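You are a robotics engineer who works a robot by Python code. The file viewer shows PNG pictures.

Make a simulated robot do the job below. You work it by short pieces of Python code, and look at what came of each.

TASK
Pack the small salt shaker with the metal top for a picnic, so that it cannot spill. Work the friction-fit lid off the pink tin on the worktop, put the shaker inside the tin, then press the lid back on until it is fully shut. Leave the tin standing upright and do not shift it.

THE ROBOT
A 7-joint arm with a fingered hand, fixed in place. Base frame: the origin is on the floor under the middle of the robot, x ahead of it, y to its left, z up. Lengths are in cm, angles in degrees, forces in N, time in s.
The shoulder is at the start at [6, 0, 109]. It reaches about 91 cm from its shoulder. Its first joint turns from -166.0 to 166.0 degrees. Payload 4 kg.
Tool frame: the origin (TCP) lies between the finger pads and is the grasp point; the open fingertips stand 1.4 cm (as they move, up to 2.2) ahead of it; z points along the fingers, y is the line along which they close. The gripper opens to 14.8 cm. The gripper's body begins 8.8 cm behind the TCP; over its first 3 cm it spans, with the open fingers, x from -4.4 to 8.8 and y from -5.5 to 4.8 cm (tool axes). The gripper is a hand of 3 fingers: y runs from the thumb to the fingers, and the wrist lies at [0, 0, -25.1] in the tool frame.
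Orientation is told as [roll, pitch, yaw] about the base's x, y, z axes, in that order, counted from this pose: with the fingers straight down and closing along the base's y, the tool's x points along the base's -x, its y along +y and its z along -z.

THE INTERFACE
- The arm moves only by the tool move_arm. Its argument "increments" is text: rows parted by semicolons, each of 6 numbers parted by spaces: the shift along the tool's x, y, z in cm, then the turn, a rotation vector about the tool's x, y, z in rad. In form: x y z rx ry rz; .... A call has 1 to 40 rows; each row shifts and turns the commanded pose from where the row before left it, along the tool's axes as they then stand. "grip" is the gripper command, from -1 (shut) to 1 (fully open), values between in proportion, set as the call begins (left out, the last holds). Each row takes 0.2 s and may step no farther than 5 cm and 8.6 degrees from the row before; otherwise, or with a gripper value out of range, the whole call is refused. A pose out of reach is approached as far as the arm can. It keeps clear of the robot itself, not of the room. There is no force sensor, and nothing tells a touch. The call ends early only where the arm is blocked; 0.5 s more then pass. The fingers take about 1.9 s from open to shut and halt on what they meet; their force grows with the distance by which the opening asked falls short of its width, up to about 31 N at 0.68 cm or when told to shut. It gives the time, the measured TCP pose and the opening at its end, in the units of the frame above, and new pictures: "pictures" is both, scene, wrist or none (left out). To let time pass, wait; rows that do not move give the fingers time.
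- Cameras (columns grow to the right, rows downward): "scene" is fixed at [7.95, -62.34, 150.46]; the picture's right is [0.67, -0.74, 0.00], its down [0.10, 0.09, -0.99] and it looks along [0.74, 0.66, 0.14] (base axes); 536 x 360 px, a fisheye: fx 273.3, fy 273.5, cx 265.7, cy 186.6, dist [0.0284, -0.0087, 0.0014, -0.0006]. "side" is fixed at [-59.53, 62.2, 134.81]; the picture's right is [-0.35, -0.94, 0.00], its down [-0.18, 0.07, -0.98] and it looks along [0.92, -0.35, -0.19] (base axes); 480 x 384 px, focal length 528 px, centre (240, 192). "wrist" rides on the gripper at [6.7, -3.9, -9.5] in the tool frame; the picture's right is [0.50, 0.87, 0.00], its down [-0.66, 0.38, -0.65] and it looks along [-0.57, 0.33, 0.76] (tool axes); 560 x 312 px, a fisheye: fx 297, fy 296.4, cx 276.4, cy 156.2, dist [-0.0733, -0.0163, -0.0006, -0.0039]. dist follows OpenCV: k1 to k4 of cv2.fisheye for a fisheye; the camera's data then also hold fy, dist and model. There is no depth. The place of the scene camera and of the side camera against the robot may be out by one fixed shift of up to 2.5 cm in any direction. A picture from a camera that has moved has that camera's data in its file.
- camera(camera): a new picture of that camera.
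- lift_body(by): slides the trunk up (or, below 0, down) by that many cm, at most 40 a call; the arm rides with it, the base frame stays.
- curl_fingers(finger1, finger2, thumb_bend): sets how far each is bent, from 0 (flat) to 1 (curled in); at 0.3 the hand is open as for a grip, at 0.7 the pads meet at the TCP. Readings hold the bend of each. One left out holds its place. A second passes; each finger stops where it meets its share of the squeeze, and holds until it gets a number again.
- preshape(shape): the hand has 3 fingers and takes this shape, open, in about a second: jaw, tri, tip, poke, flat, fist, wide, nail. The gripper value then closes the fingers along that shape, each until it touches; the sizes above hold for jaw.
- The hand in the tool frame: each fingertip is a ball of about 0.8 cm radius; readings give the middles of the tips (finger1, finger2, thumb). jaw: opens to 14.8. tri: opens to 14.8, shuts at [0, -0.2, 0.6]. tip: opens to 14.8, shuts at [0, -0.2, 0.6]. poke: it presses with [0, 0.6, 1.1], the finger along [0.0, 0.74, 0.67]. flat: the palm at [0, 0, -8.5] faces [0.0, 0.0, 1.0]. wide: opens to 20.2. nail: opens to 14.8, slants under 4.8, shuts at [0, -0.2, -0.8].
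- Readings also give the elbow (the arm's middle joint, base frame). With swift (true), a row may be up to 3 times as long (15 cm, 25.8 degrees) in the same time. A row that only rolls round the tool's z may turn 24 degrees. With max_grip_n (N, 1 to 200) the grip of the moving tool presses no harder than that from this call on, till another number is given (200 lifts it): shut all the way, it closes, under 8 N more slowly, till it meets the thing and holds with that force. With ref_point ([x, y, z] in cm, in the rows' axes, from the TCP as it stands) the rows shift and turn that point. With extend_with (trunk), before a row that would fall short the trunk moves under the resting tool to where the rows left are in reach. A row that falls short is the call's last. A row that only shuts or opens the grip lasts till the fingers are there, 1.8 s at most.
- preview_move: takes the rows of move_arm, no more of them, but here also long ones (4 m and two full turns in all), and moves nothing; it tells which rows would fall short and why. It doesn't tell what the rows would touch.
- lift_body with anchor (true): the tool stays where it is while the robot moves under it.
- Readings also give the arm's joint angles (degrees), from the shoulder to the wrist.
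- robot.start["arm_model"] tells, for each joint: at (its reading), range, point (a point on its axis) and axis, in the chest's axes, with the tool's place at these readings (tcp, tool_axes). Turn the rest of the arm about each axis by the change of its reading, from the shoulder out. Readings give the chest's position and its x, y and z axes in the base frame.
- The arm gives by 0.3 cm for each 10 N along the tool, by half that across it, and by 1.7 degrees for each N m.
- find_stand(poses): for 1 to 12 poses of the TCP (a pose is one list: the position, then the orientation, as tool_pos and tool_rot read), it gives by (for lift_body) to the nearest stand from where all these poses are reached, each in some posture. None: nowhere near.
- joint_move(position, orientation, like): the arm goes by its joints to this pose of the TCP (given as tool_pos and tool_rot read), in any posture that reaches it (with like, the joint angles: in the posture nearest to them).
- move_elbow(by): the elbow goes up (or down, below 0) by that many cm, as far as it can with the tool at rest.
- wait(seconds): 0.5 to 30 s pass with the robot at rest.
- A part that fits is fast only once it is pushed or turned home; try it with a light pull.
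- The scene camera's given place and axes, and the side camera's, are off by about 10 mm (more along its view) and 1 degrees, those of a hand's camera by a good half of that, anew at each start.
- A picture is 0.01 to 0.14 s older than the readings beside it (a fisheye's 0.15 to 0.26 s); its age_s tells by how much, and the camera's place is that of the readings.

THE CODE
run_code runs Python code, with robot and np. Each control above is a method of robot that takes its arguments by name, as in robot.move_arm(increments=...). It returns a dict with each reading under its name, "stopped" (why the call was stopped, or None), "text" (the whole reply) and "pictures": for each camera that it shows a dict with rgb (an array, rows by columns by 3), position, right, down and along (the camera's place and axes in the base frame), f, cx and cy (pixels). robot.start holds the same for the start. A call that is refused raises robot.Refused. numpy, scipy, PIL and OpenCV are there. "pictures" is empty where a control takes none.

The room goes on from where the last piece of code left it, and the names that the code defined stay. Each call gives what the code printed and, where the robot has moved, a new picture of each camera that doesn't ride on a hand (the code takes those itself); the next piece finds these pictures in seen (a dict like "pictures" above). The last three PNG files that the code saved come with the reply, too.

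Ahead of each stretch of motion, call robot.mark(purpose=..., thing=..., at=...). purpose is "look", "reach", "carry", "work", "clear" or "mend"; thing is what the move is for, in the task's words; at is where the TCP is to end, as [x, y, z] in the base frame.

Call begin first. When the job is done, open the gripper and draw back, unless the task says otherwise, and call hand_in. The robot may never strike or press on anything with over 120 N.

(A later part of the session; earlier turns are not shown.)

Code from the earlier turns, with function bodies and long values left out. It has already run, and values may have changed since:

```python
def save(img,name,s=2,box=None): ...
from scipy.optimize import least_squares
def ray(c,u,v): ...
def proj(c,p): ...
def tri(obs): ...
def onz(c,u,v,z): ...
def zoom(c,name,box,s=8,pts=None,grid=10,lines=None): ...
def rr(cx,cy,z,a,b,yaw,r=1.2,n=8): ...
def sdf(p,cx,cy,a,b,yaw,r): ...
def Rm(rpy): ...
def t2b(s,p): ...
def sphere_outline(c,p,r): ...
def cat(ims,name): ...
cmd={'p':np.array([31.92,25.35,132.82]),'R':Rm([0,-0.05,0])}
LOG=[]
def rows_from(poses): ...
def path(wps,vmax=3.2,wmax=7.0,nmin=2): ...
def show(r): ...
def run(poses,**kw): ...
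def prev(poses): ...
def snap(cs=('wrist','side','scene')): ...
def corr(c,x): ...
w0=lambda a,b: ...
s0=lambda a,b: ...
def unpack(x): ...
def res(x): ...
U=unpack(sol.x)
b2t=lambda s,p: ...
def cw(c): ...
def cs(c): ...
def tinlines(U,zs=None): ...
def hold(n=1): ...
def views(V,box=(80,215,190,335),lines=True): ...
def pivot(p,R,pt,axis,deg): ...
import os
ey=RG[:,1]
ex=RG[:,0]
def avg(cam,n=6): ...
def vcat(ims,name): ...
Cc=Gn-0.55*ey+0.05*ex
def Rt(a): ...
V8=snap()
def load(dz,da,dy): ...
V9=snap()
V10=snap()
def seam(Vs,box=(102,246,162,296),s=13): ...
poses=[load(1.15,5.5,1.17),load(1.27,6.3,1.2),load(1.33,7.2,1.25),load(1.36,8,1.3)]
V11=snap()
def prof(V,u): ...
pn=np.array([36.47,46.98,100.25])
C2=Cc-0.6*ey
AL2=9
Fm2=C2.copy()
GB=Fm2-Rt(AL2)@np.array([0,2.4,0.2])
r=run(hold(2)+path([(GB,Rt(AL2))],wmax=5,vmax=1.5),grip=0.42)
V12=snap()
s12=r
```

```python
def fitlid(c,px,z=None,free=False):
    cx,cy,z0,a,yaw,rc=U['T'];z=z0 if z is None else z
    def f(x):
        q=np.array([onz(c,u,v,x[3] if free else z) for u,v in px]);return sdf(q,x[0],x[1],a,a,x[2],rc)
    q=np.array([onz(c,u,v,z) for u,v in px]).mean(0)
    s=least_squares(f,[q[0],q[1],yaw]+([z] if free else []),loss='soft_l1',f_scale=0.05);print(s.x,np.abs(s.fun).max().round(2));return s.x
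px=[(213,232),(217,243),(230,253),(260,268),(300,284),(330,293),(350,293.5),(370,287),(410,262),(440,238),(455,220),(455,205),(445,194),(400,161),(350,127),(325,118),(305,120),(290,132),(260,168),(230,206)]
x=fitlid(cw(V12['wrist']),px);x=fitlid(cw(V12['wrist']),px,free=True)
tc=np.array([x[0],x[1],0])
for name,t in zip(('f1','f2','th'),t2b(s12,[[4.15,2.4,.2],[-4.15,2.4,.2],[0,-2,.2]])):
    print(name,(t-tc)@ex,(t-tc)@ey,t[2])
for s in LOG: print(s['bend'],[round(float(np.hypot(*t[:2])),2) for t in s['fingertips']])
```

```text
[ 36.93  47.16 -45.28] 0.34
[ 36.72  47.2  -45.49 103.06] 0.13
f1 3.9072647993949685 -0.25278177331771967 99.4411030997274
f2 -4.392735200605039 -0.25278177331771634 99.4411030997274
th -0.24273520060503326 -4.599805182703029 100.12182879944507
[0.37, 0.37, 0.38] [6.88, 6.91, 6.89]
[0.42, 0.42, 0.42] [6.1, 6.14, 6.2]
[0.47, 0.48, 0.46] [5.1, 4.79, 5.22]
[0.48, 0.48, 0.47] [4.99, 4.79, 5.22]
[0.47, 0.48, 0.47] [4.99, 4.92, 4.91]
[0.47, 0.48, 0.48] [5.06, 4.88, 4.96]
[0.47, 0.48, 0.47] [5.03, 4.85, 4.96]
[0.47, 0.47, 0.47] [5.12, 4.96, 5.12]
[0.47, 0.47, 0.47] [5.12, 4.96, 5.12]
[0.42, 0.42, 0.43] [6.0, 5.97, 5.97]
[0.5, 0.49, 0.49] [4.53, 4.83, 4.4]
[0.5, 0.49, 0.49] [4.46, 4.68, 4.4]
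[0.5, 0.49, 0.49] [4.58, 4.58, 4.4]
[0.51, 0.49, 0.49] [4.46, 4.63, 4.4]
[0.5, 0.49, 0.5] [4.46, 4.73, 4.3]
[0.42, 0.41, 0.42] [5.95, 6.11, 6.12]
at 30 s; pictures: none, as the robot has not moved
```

```python
r=robot.curl_fingers(finger1=0.6,finger2=0.6,thumb_bend=0.65);LOG.append(r);show(r);print(r['text'])
V13=snap();s13=r
views(V13)
```

```text
{'stopped': None, 'time': 31.2, 'tool_pos': [34.93, 45.3, 100.18], 'tool_rot': [-8.8, 0.0, -45.1], 'gripper_width': 4.46, 'bend': [0.48, 0.48, 0.66], 'fingertips': [[4.22, 2.41, 0.81], [-4.31, 2.38, 0.79], [-0.08, -1.78, 0.65]], 'joint angles': [-56.6, 42.9, -0.2, 65.0, 1.9, 80.8, 11.2], 'elbow': [20.34, 21.28, 131.14], 'trunk travel left (down, up)': [-52.5, 6.5]}
time: 31.2
tool_pos: [34.93, 45.3, 100.18]
tool_rot: [-8.8, 0.0, -45.1]
gripper_width: 4.46
shape: fingers
bend: [0.48, 0.48, 0.66]
fingertips: [[4.22, 2.41, 0.81], [-4.31, 2.38, 0.79], [-0.08, -1.78, 0.65]]
joint angles: [-56.6, 42.9, -0.2, 65.0, 1.9, 80.8, 11.2]
elbow: [20.34, 21.28, 131.14]
trunk travel left (down, up): [-52.5, 6.5]
chest position: [-0.05, -0.03, 109.14]
chest axes: [[1.0, 0.0, 0.0003], [0.0, 1.0, 0.0002], [-0.0003, -0.0002, 1.0]]
at 31 s; pictures: scene, side, a.png, b.png
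```

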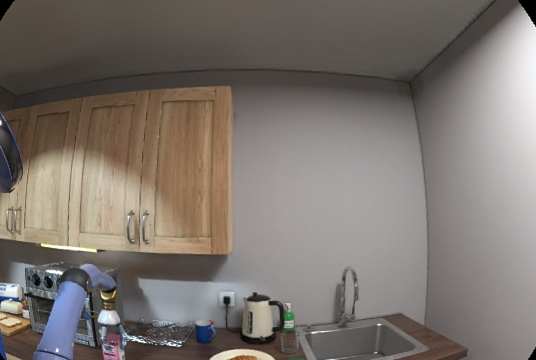

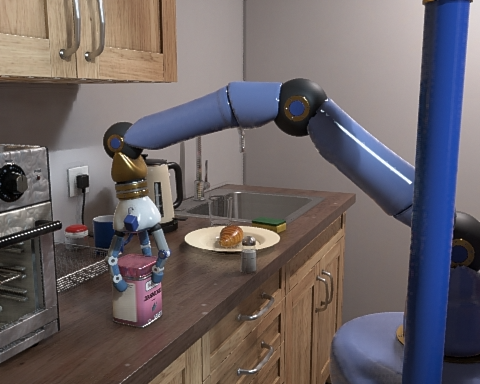

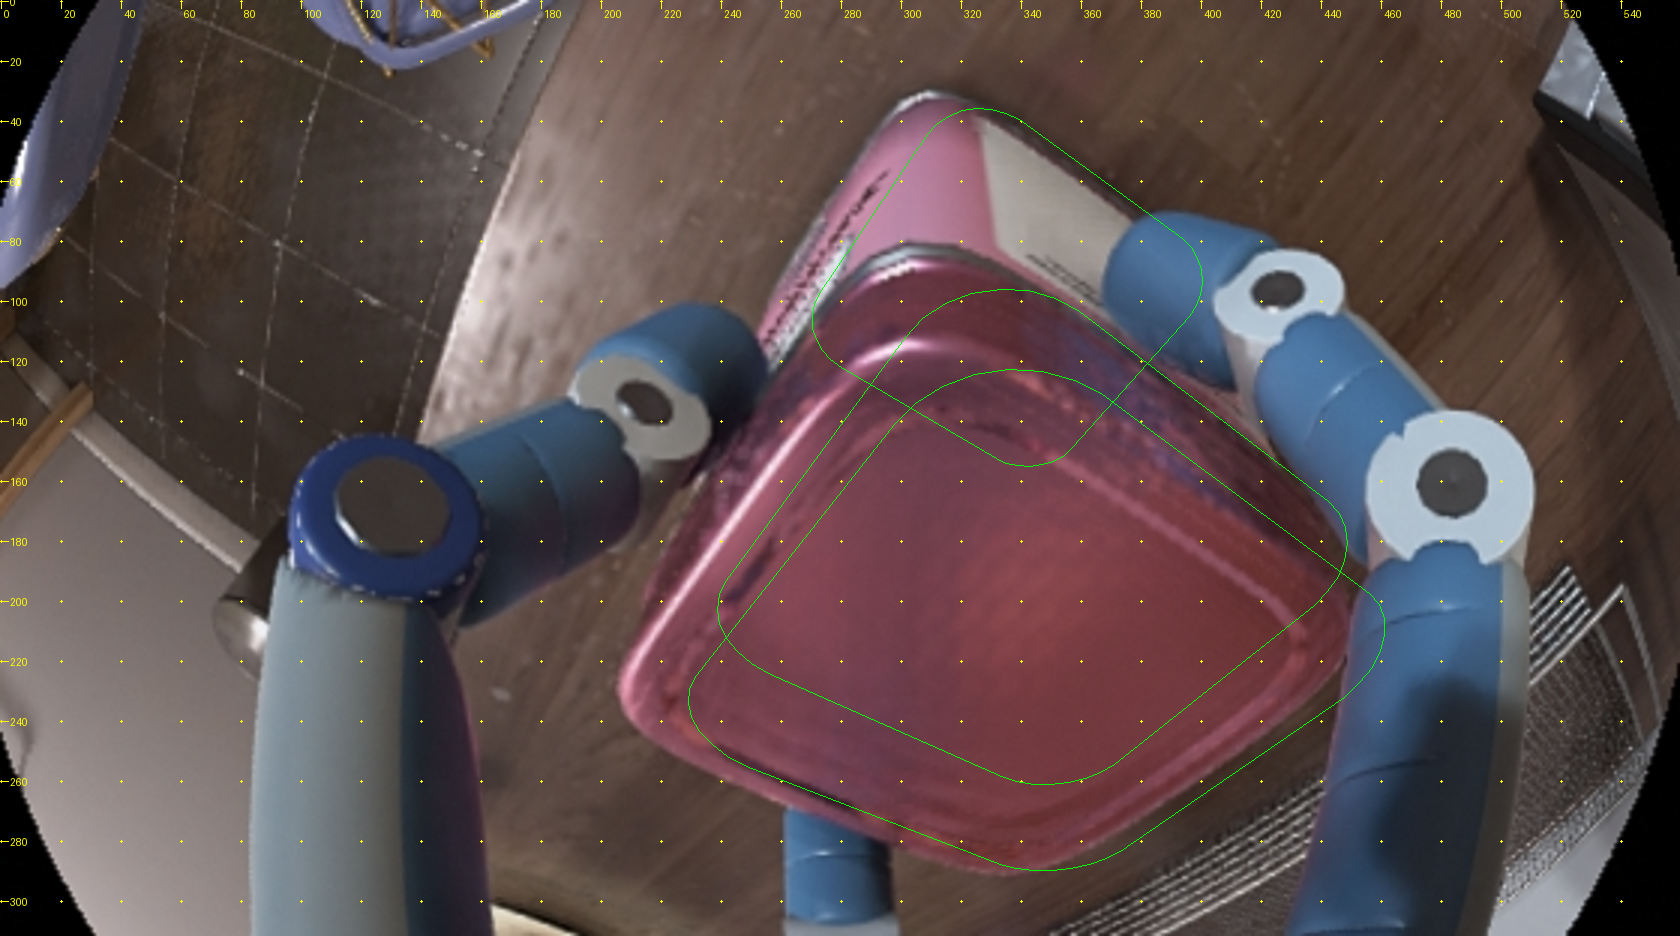

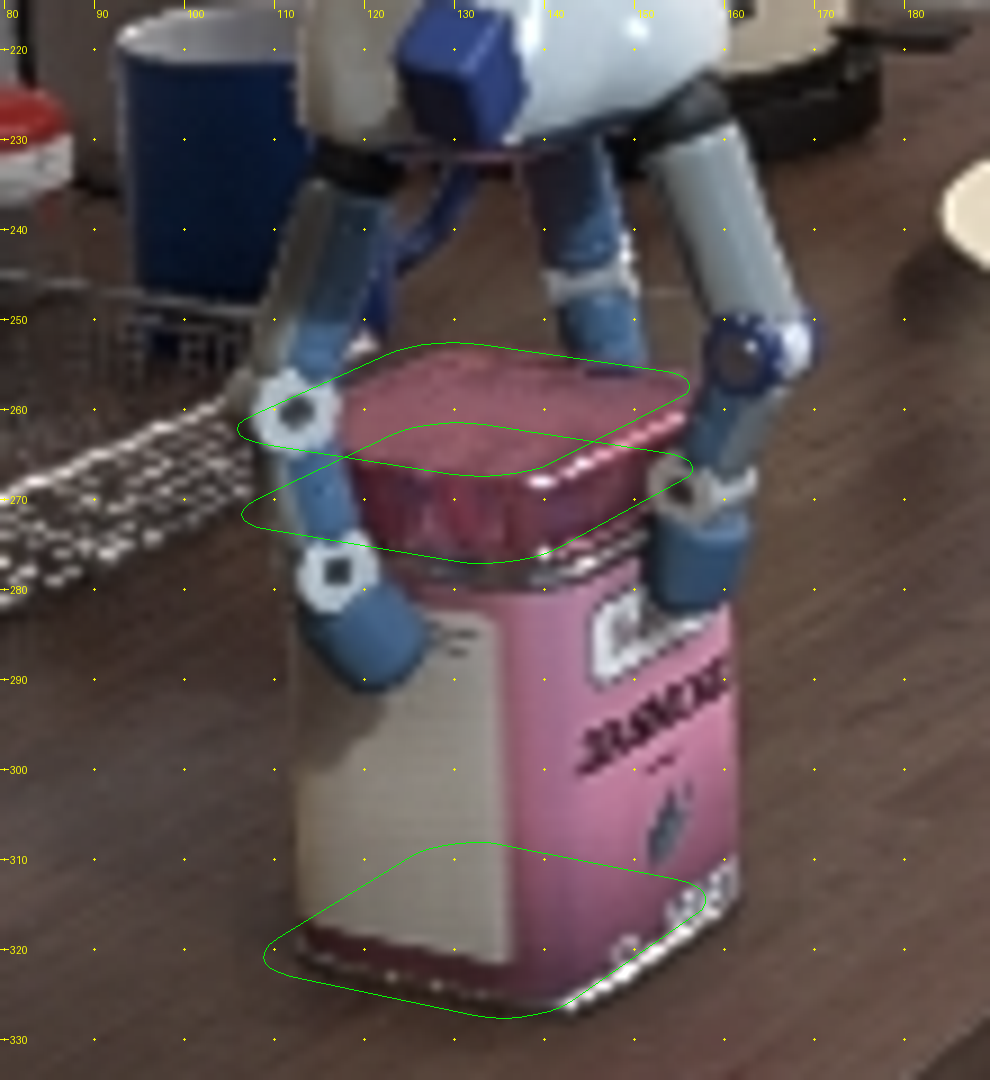

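```python
def load2(dz,da,dy):
    Q=Rt(AL2+da);return (Fm2+[0,0,-dz]-ey*dy-Q@np.array([0,2.4,0.2]),Q)
robot.mark(purpose='work',thing='lid of the pink tin',at=list(load2(0.8,11,0.1)[0]))
r=run([load2(0.25,0.5,0),load2(0.5,2,0.03),load2(0.62,4,0.06),load2(0.7,6,0.1),load2(0.75,8,0.12),load2(0.8,10,0.15)])
V14=snap();s14=r
views(V14);prof(V14,130)
```

```text
{'stopped': None, 'time': 32.9, 'tool_pos': [34.99, 45.23, 99.82], 'tool_rot': [-18.2, 0.2, -45.2], 'gripper_width': 4.2, 'bend': [0.49, 0.48, 0.65], 'fingertips': [[4.21, 2.22, 0.81], [-4.3, 2.17, 0.84], [-0.01, -1.72, 0.53]], 'joint angles': [-55.4, 52.8, 0.6, 48.9, 3.2, 96.1, 11.0], 'elbow': [22.61, 23.86, 126.55], 'trunk travel left (down, up)': [-52.5, 6.5]}
cmd [34.86 45.27 99.67]
R [122 119 125 132 133 134 133 132 132 134 132 131 117  95  95  98 100 101 100 100  94  80  67  68  75 107 114 116 147 143 122 139 135 142 140]
G [ 79  74  80  85  86  87  86  85  85  87  84  83  70  52  52  53  53  53  53  56  55  53  54  61  59  77  77  83 125 128 111 128 125 132 131]
at 33 s; pictures: scene, side, a.png, b.png
```

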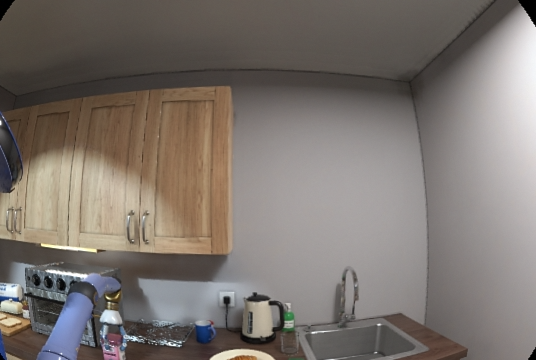

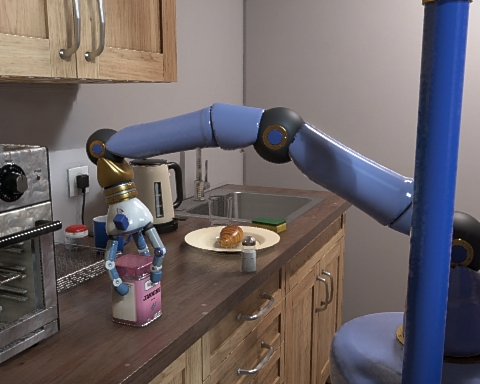

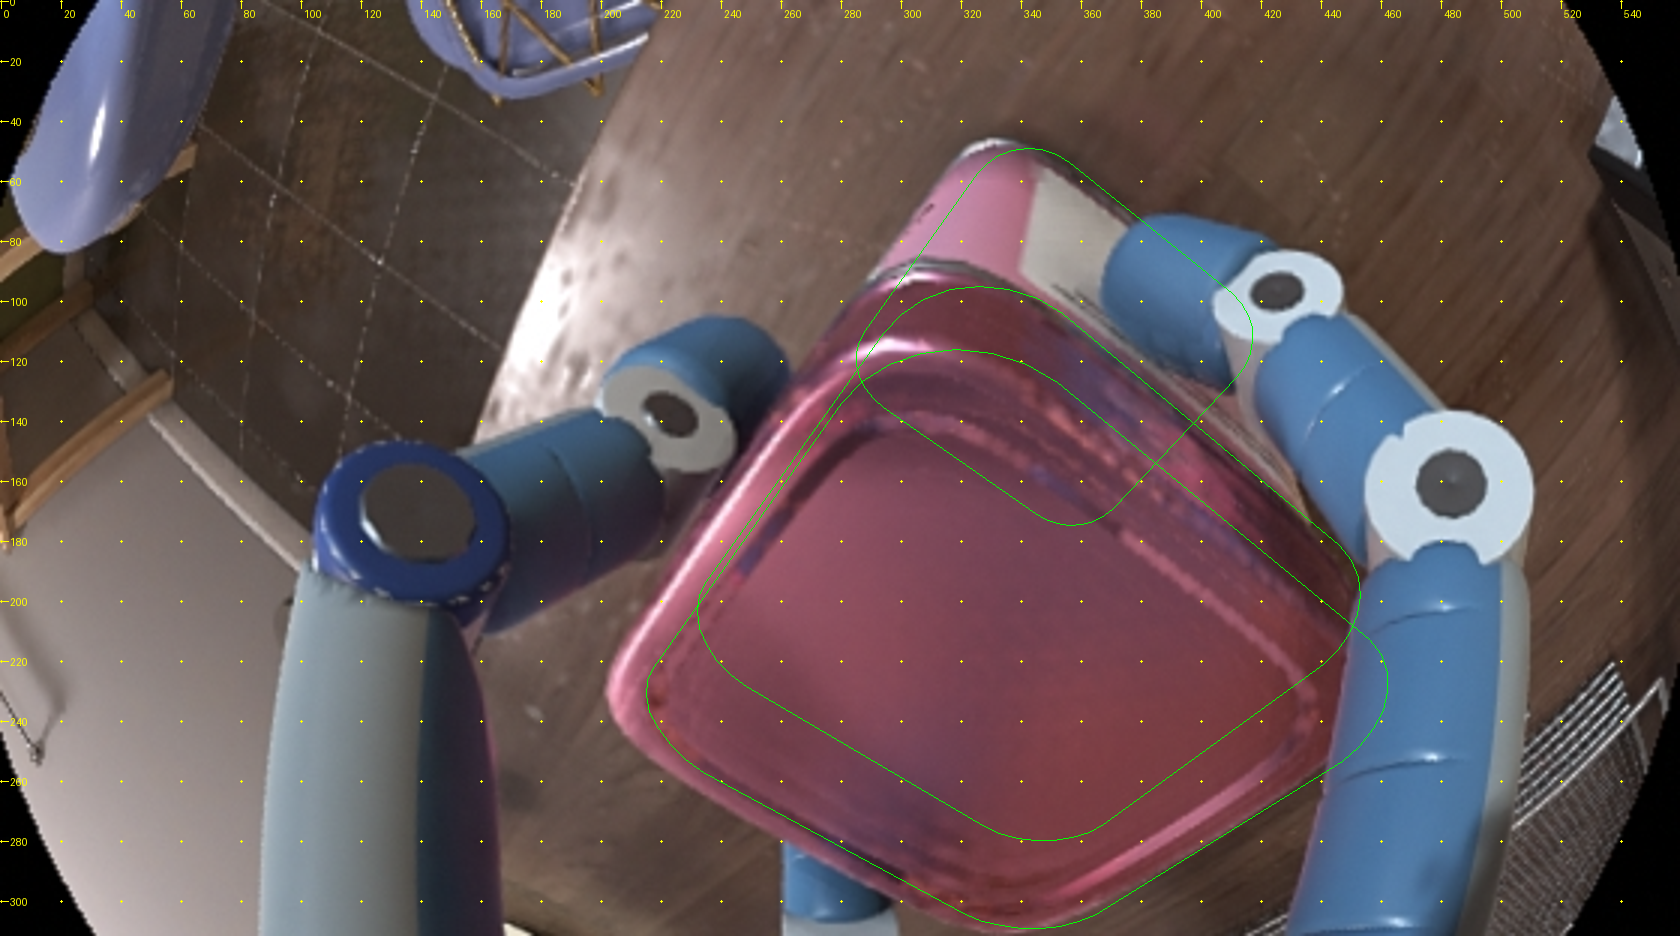

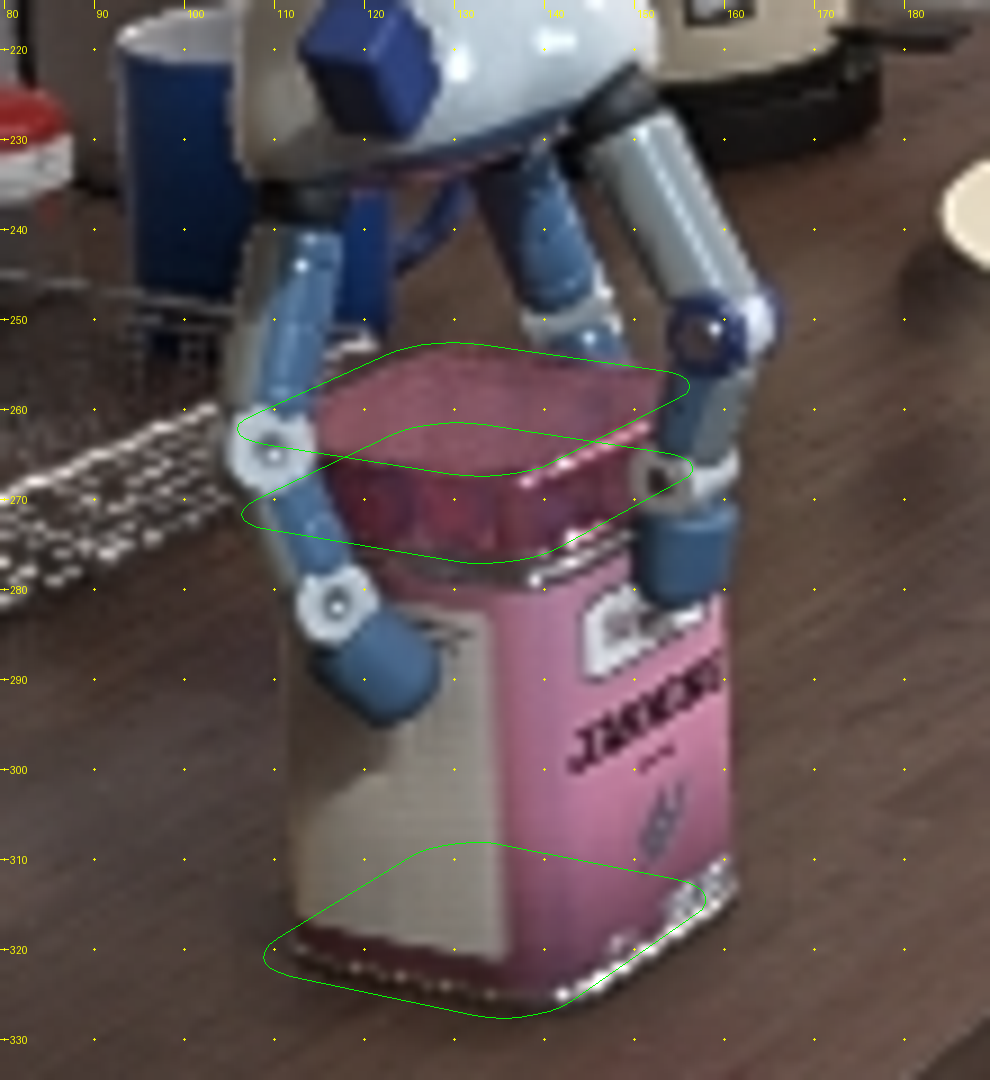

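```python
r=robot.curl_fingers(finger1=0.7,finger2=0.7);LOG.append(r);show(r)
V15=snap();s15=r
views(V15);prof(V15,130)
```

```text
{'stopped': None, 'time': 33.9, 'tool_pos': [34.96, 45.2, 99.82], 'tool_rot': [-18.3, 0.2, -45.2], 'gripper_width': 4.15, 'bend': [0.49, 0.48, 0.66], 'fingertips': [[4.2, 2.05, 0.93], [-4.3, 2.03, 0.77], [-0.05, -1.7, 0.7]], 'joint angles': [-55.4, 52.8, 0.6, 48.9, 3.2, 96.2, 11.0], 'elbow': [22.61, 23.86, 126.55], 'trunk travel left (down, up)': [-52.5, 6.5]}
R [127 118 120 128 132 133 132 134 133 138 132 127 125 103  99 102 101 100  97  94  90  95  71  67  68  84 115 114 140 147 117 138 124 133 130]
G [ 82  74  76  83  86  87  85  87  85  90  84  79  77  56  53  56  53  53  52  50  48  62  51  57  55  60  80  79 116 132 107 131 118 128 125]
at 34 s; pictures: scene, side, a.png, b.png
```

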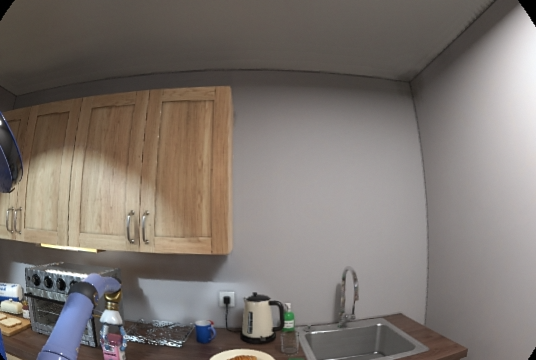

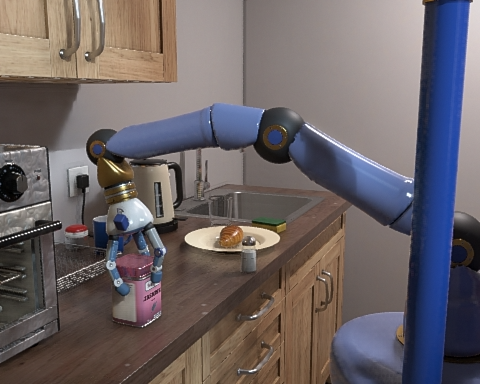

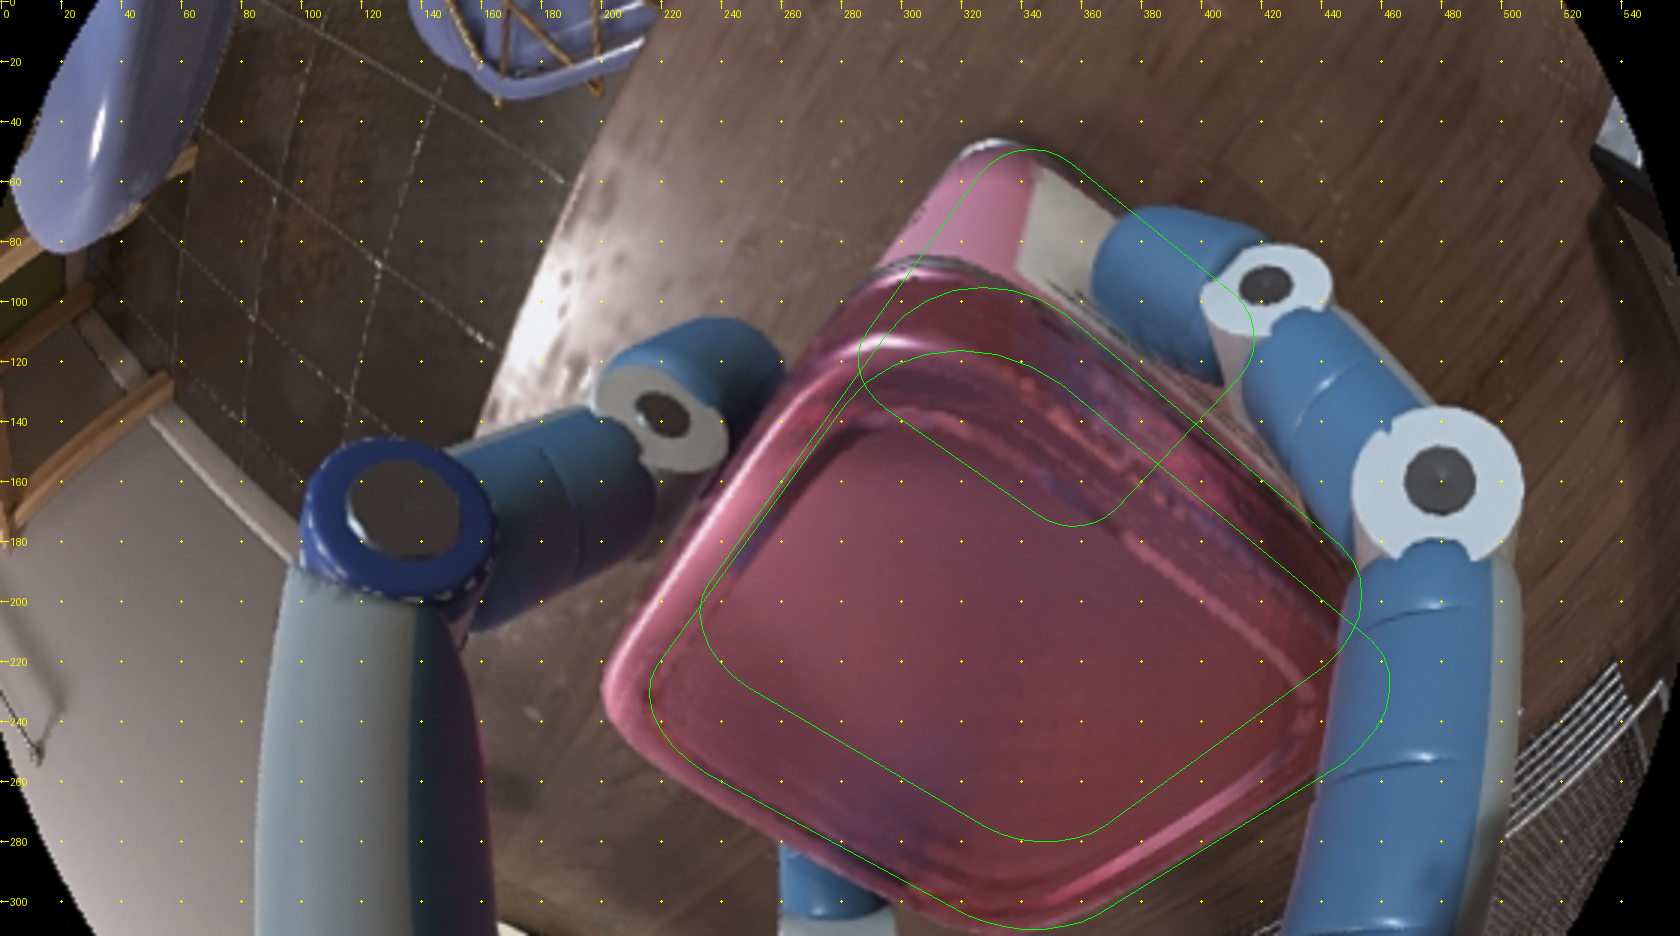

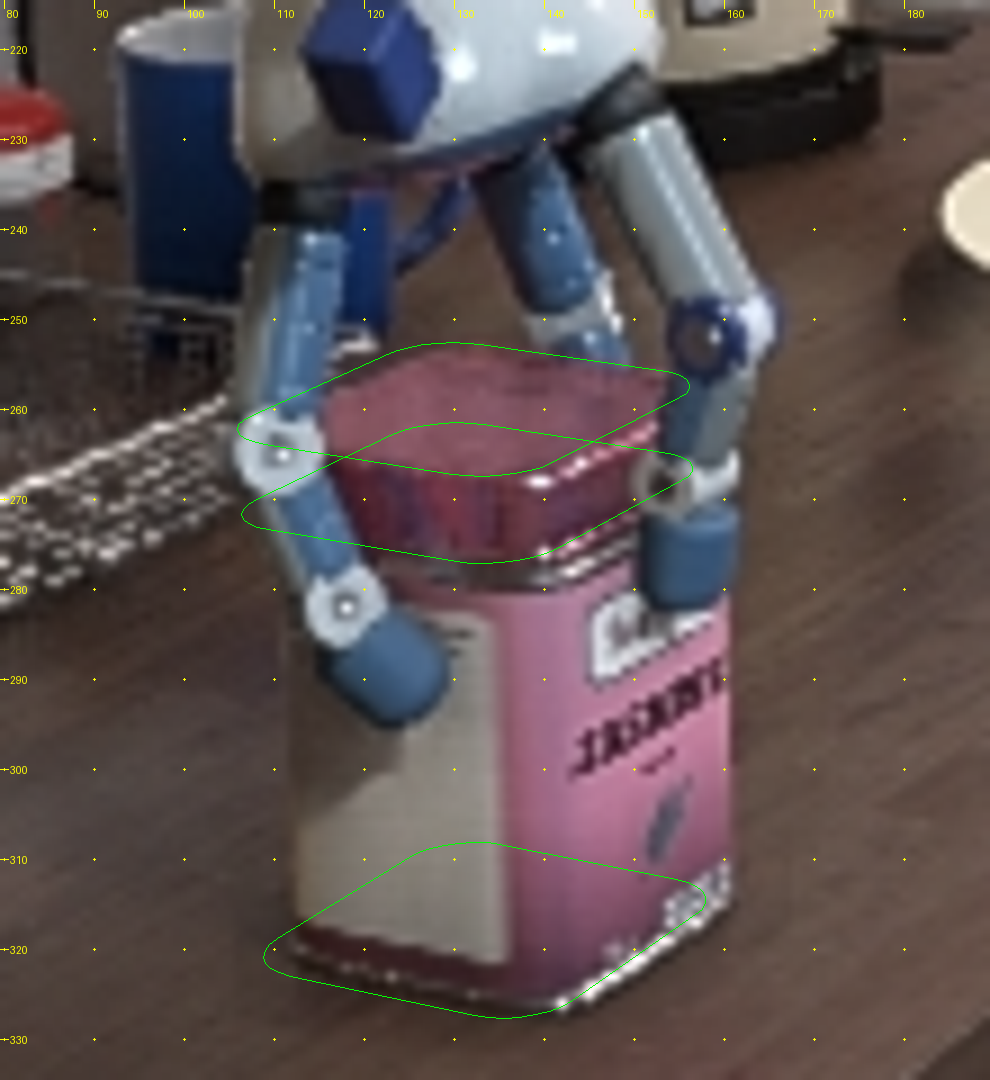

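```python
for a in (17,19,21): prev([load2(1.5,a,0.3)])
r=run(hold(1),grip=-1,max_grip_n=31)
V16=snap();s16=r
views(V16);prof(V16,130)
```

```text
every row is in reach
fingertips at the last pose, as now bent (base frame): [[33.1, 49.2, 97.5], [39.1, 43.2, 97.6], [33.7, 43.9, 99.3]]
every row is in reach
fingertips at the last pose, as now bent (base frame): [[33.0, 49.2, 97.5], [39.1, 43.2, 97.6], [33.7, 43.9, 99.4]]
would fall short: row 1 (row 1: joint 6 at its end (1 is at the shoulder); short by 0.1 cm and 3.0 degrees; the last pose is in reach with the trunk moved by 5.0 cm; with extend_with the robot looks for a place from which the rows are in reach)
fingertips at the last pose, as now bent (base frame): [[33.0, 49.2, 97.5], [39.1, 43.2, 97.6], [33.7, 44.0, 99.6]]
{'stopped': None, 'time': 34.7, 'tool_pos': [34.89, 45.11, 99.58], 'tool_rot': [-18.5, 0.2, -45.3], 'gripper_width': 4.46, 'bend': [0.5, 0.5, 0.66], 'fingertips': [[4.11, 1.91, 0.53], [-4.21, 1.94, 0.64], [-0.05, -1.18, 0.37]], 'joint angles': [-55.4, 53.0, 0.6, 48.8, 3.2, 96.4, 11.0], 'elbow': [22.48, 23.72, 126.21], 'trunk travel left (down, up)': [-52.5, 6.5]}
cmd [34.86 45.27 99.67]
R [117 123 126 130 130 130 130 130 133 132 137 125 103  96  94  95  96  98  94  92  79  66  64  71 111 126 124 142 143 129 139 134 128 125 122]
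G [ 76  80  82  86  86  85  85  84  86  85  87  76  57  53  50  47  45  47  44  47  47  50  56  57  81  87  86 111 119 107 120 116 112 110 109]
at 35 s; pictures: scene, side, a.png, b.png
```

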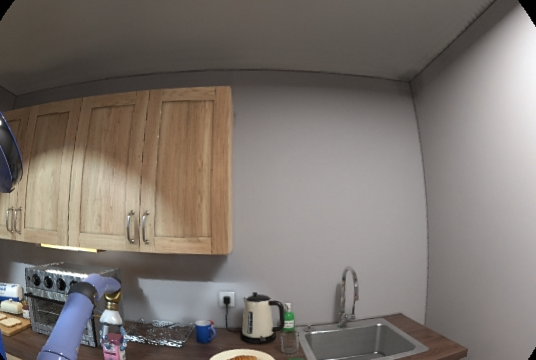

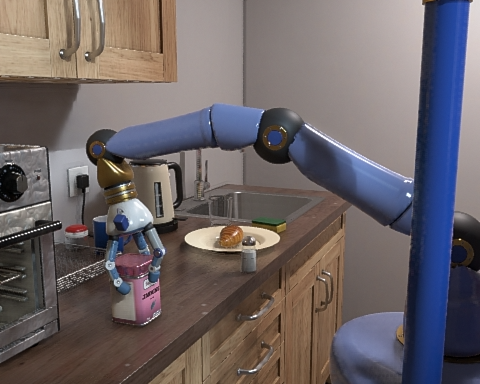

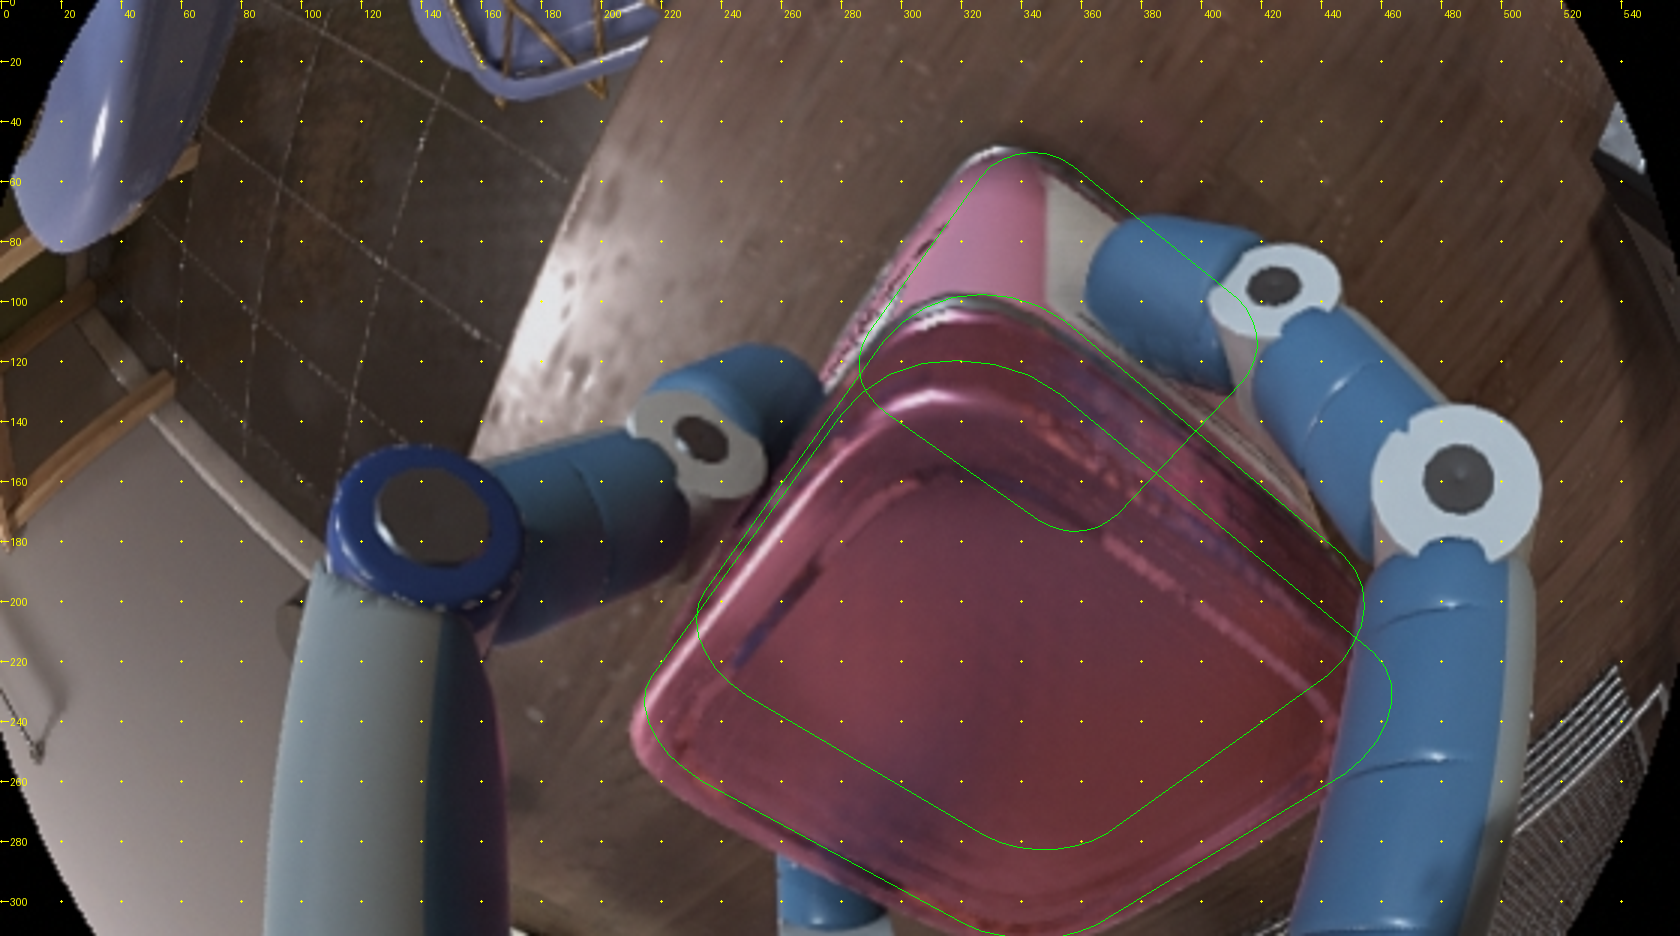

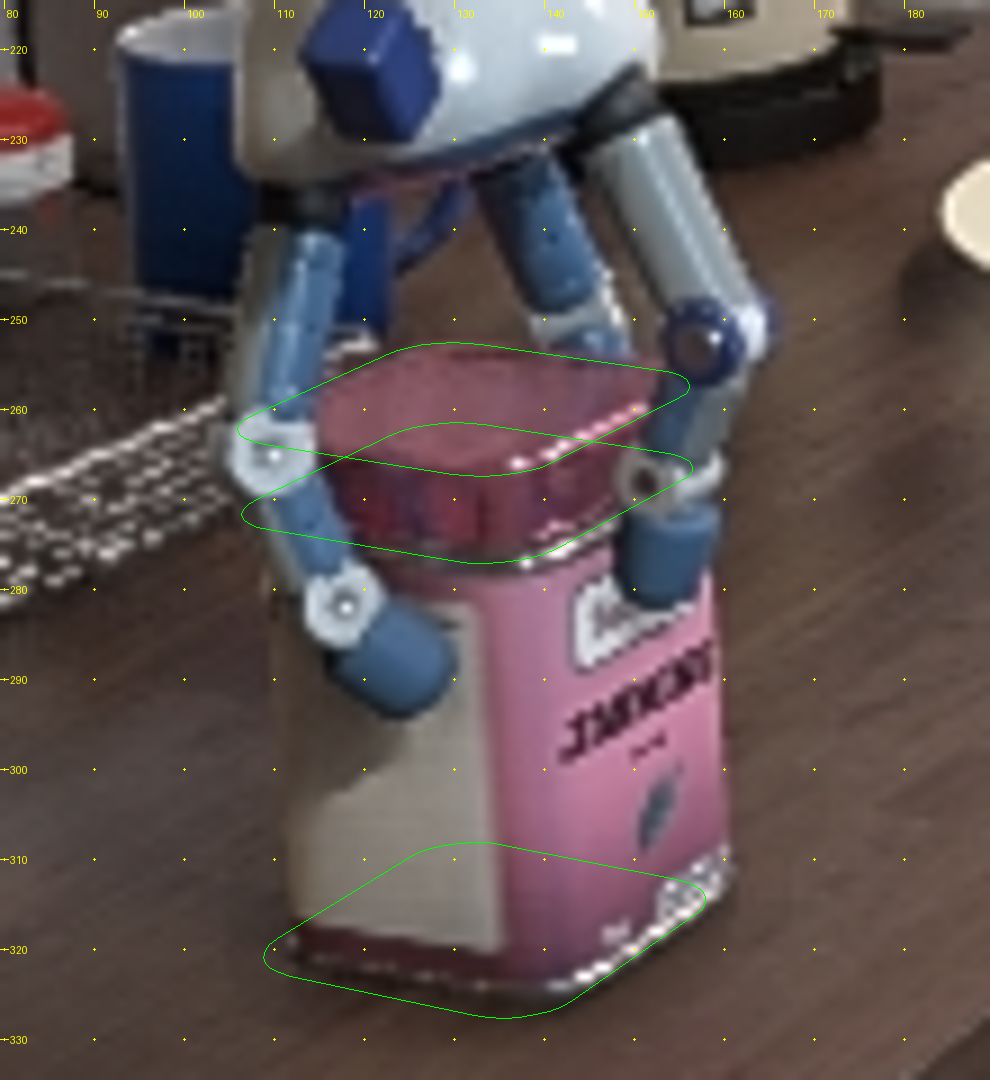

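```python
zoom(V16['wrist'],'a.png',(200,85,460,312),5)
zoom(V16['side'],'b.png',(125,245,170,295),20,grid=5)
p,e=tri([(cw(V16['wrist']),233.7,146.3),(cs(V16['side']),151.3,268)]);print('DIP',p,e,b2t(s16,p))
p,e=tri([(cw(V16['wrist']),144.5,171.5),(cs(V16['side']),157.5,252.3)]);print('PIP',p,e,b2t(s16,p))
p,e=tri([(cw(V16['wrist']),424.5,95),(cs(V16['side']),118,282)]);print('f1 DIP',p,e,b2t(s16,p))
p,e=tri([(cw(V16['wrist']),486,159.5),(cs(V16['side']),110,265)]);print('f1 PIP',p,e,b2t(s16,p))
print(t2b(s16,s16['fingertips']))
```

```text
DIP [ 33.23  44.54 102.  ] [np.float64(0.01), np.float64(0.01)] [[ 0.77 -2.27 -1.79]]
PIP [ 32.21  43.52 105.18] [np.float64(0.05), np.float64(0.05)] [[ 0.77 -4.64 -4.35]]
f1 DIP [ 32.69  50.9  100.33] [np.float64(0.12), np.float64(0.12)] [[ 5.67  2.15 -1.49]]
f1 PIP [ 33.41  52.09 103.53] [np.float64(0.15), np.float64(0.15)] [[ 6.02  2.41 -4.95]]
[[33.16 49.19 98.49]
 [39.01 43.27 98.34]
 [34.05 44.2  99.6 ]]
at 35 s; pictures: a.png, b.png
```

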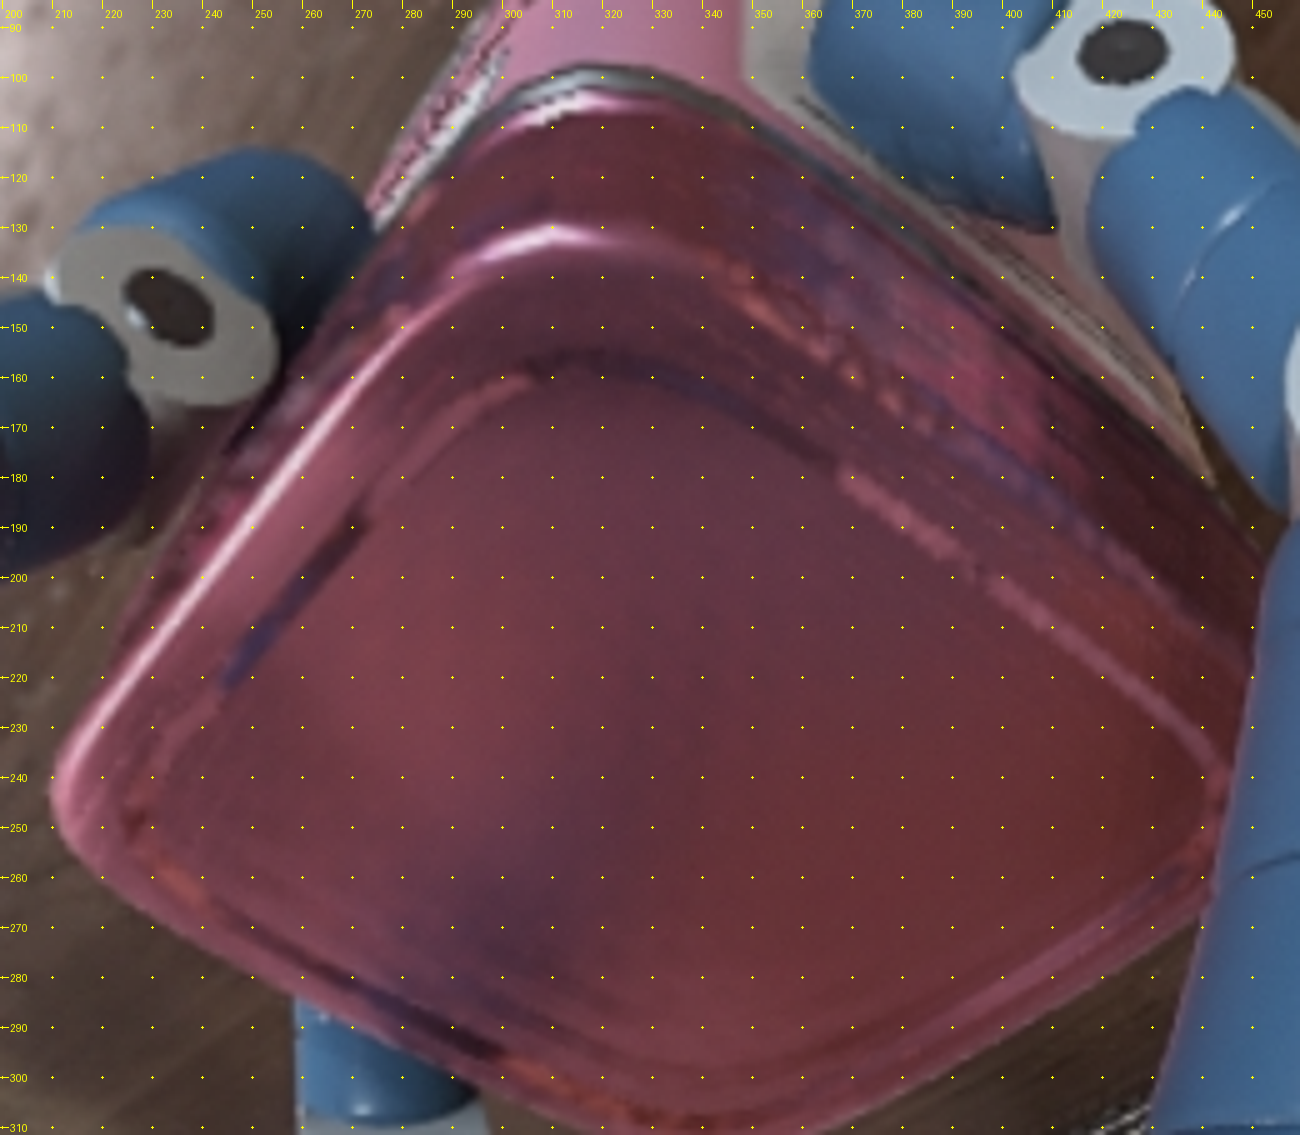

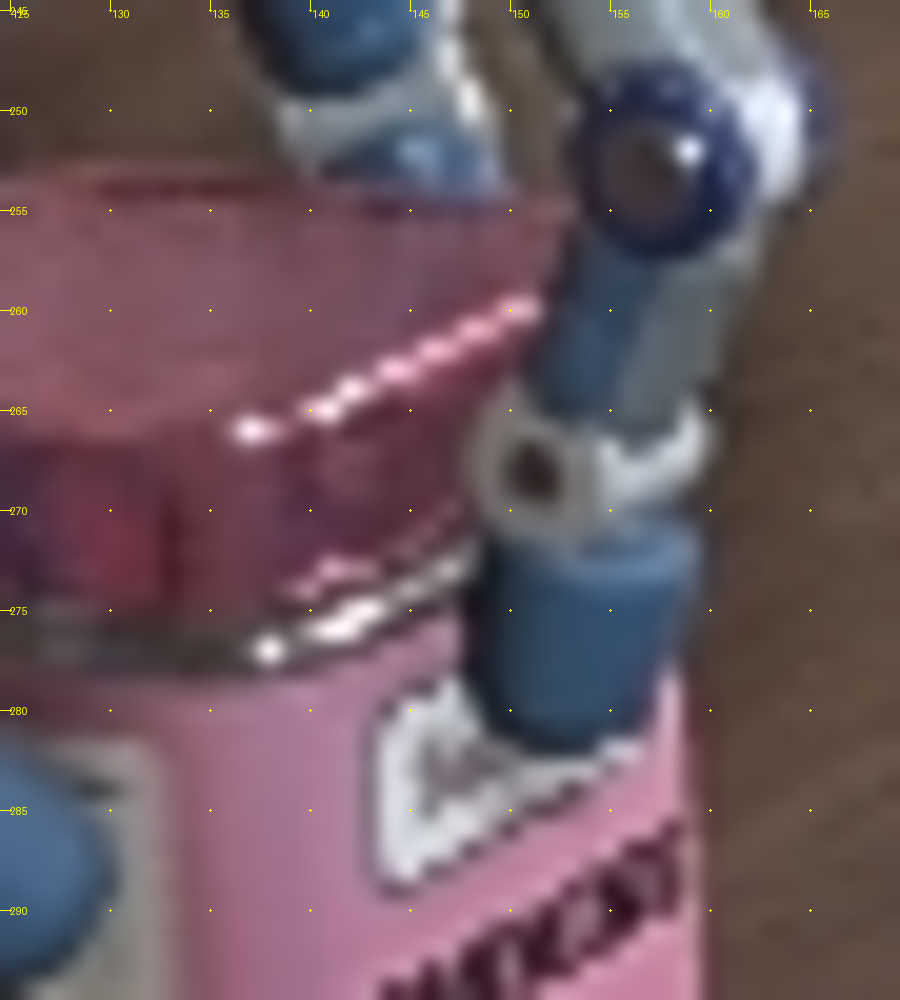

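```python
robot.mark(purpose='reach',thing='pink tin and its lid',at=[35.0,45.3,100.9])
r=run([(cmd['p']-ey*0.25+[0,0,-0.12],Rt(17.8)),(cmd['p']-ey*0.5+[0,0,-0.25],Rt(16.5))])
r=robot.curl_fingers(finger1=0.44,finger2=0.44,thumb_bend=0.555);LOG.append(r);show(r)
C3=Cc-0.8*ey+0.1*ex
AL3=20
Fm3=C3+0.2*ey;Fm3[2]=99.85
def load3(dz,da,dy,piv=1.95):
    Q0=Rt(AL3);Q=Rt(AL3+da);P0=Fm3-Q0@np.array([0,2.45,0.2]);pv=np.array([0,piv,0.2])
    return (P0+Q0@pv-Q@pv+[0,0,-dz]-ey*dy,Q)
r=run(path([load3(0,0,0)],vmax=1,wmax=3))
V17=snap();s17=r
views(V17)
for a in (8,10,12): prev([load3(1.0,a,0.3)])
```

```text
{'stopped': None, 'time': 35.7, 'tool_pos': [34.6, 44.84, 99.33], 'tool_rot': [-16.2, 0.1, -45.0], 'gripper_width': 4.44, 'bend': [0.5, 0.49, 0.67], 'fingertips': [[4.01, 2.03, 0.55], [-4.21, 1.94, 0.64], [0.04, -1.07, 0.44]], 'joint angles': [-55.7, 49.2, 0.5, 55.7, 2.8, 91.0, 10.7], 'elbow': [21.53, 22.85, 128.37], 'trunk travel left (down, up)': [-52.5, 6.5]}
cmd [34.51 44.92 99.42]
{'stopped': None, 'time': 37.0, 'tool_pos': [34.68, 44.9, 99.3], 'tool_rot': [-16.5, 0.2, -45.0], 'gripper_width': 6.52, 'bend': [0.44, 0.44, 0.55], 'fingertips': [[4.95, 2.8, 0.59], [-4.86, 2.68, 0.61], [-0.04, -3.5, 0.67]], 'joint angles': [-55.7, 49.6, 0.5, 55.3, 2.8, 91.4, 10.8], 'elbow': [21.84, 23.08, 128.12], 'trunk travel left (down, up)': [-52.5, 6.5]}
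{'stopped': None, 'time': 38.1, 'tool_pos': [35.01, 45.32, 100.87], 'tool_rot': [-20.0, -0.3, -45.0], 'gripper_width': 6.5, 'bend': [0.44, 0.44, 0.55], 'fingertips': [[4.95, 2.8, 0.59], [-4.86, 2.68, 0.61], [-0.04, -3.5, 0.67]], 'joint angles': [-55.5, 55.1, 0.7, 43.1, 3.0, 101.4, 11.2], 'elbow': [22.8, 24.62, 125.38], 'trunk travel left (down, up)': [-52.5, 6.5]}
cmd [ 34.88  45.43 100.88]
every row is in reach
fingertips at the last pose, as now bent (base frame): [[33.0, 50.3, 98.2], [39.9, 43.3, 98.2], [32.5, 42.9, 101.2]]
would fall short: row 1 (row 1: joint 6 at its end (1 is at the shoulder); short by 0.3 cm and 3.0 degrees; no clear posture reaches the last pose from here; it does with the tool turned by [28.0, -2.0, -11.0] degrees about the base axes; with extend_with the robot looks for a place from which the rows are in reach)
fingertips at the last pose, as now bent (base frame): [[33.0, 50.2, 98.2], [39.9, 43.3, 98.2], [32.5, 42.9, 101.3]]
would fall short: row 1 (row 1: joint 6 at its end (1 is at the shoulder); short by 0.3 cm and 6.0 degrees; no clear posture reaches the last pose from here; it does with the tool turned by [28.0, -2.0, -11.0] degrees about the base axes; with extend_with the robot looks for a place from which the rows are in reach)
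fingertips at the last pose, as now bent (base frame): [[32.9, 50.2, 98.2], [39.9, 43.3, 98.2], [32.6, 43.0, 101.5]]
at 38 s; pictures: scene, side, a.png, b.png
```

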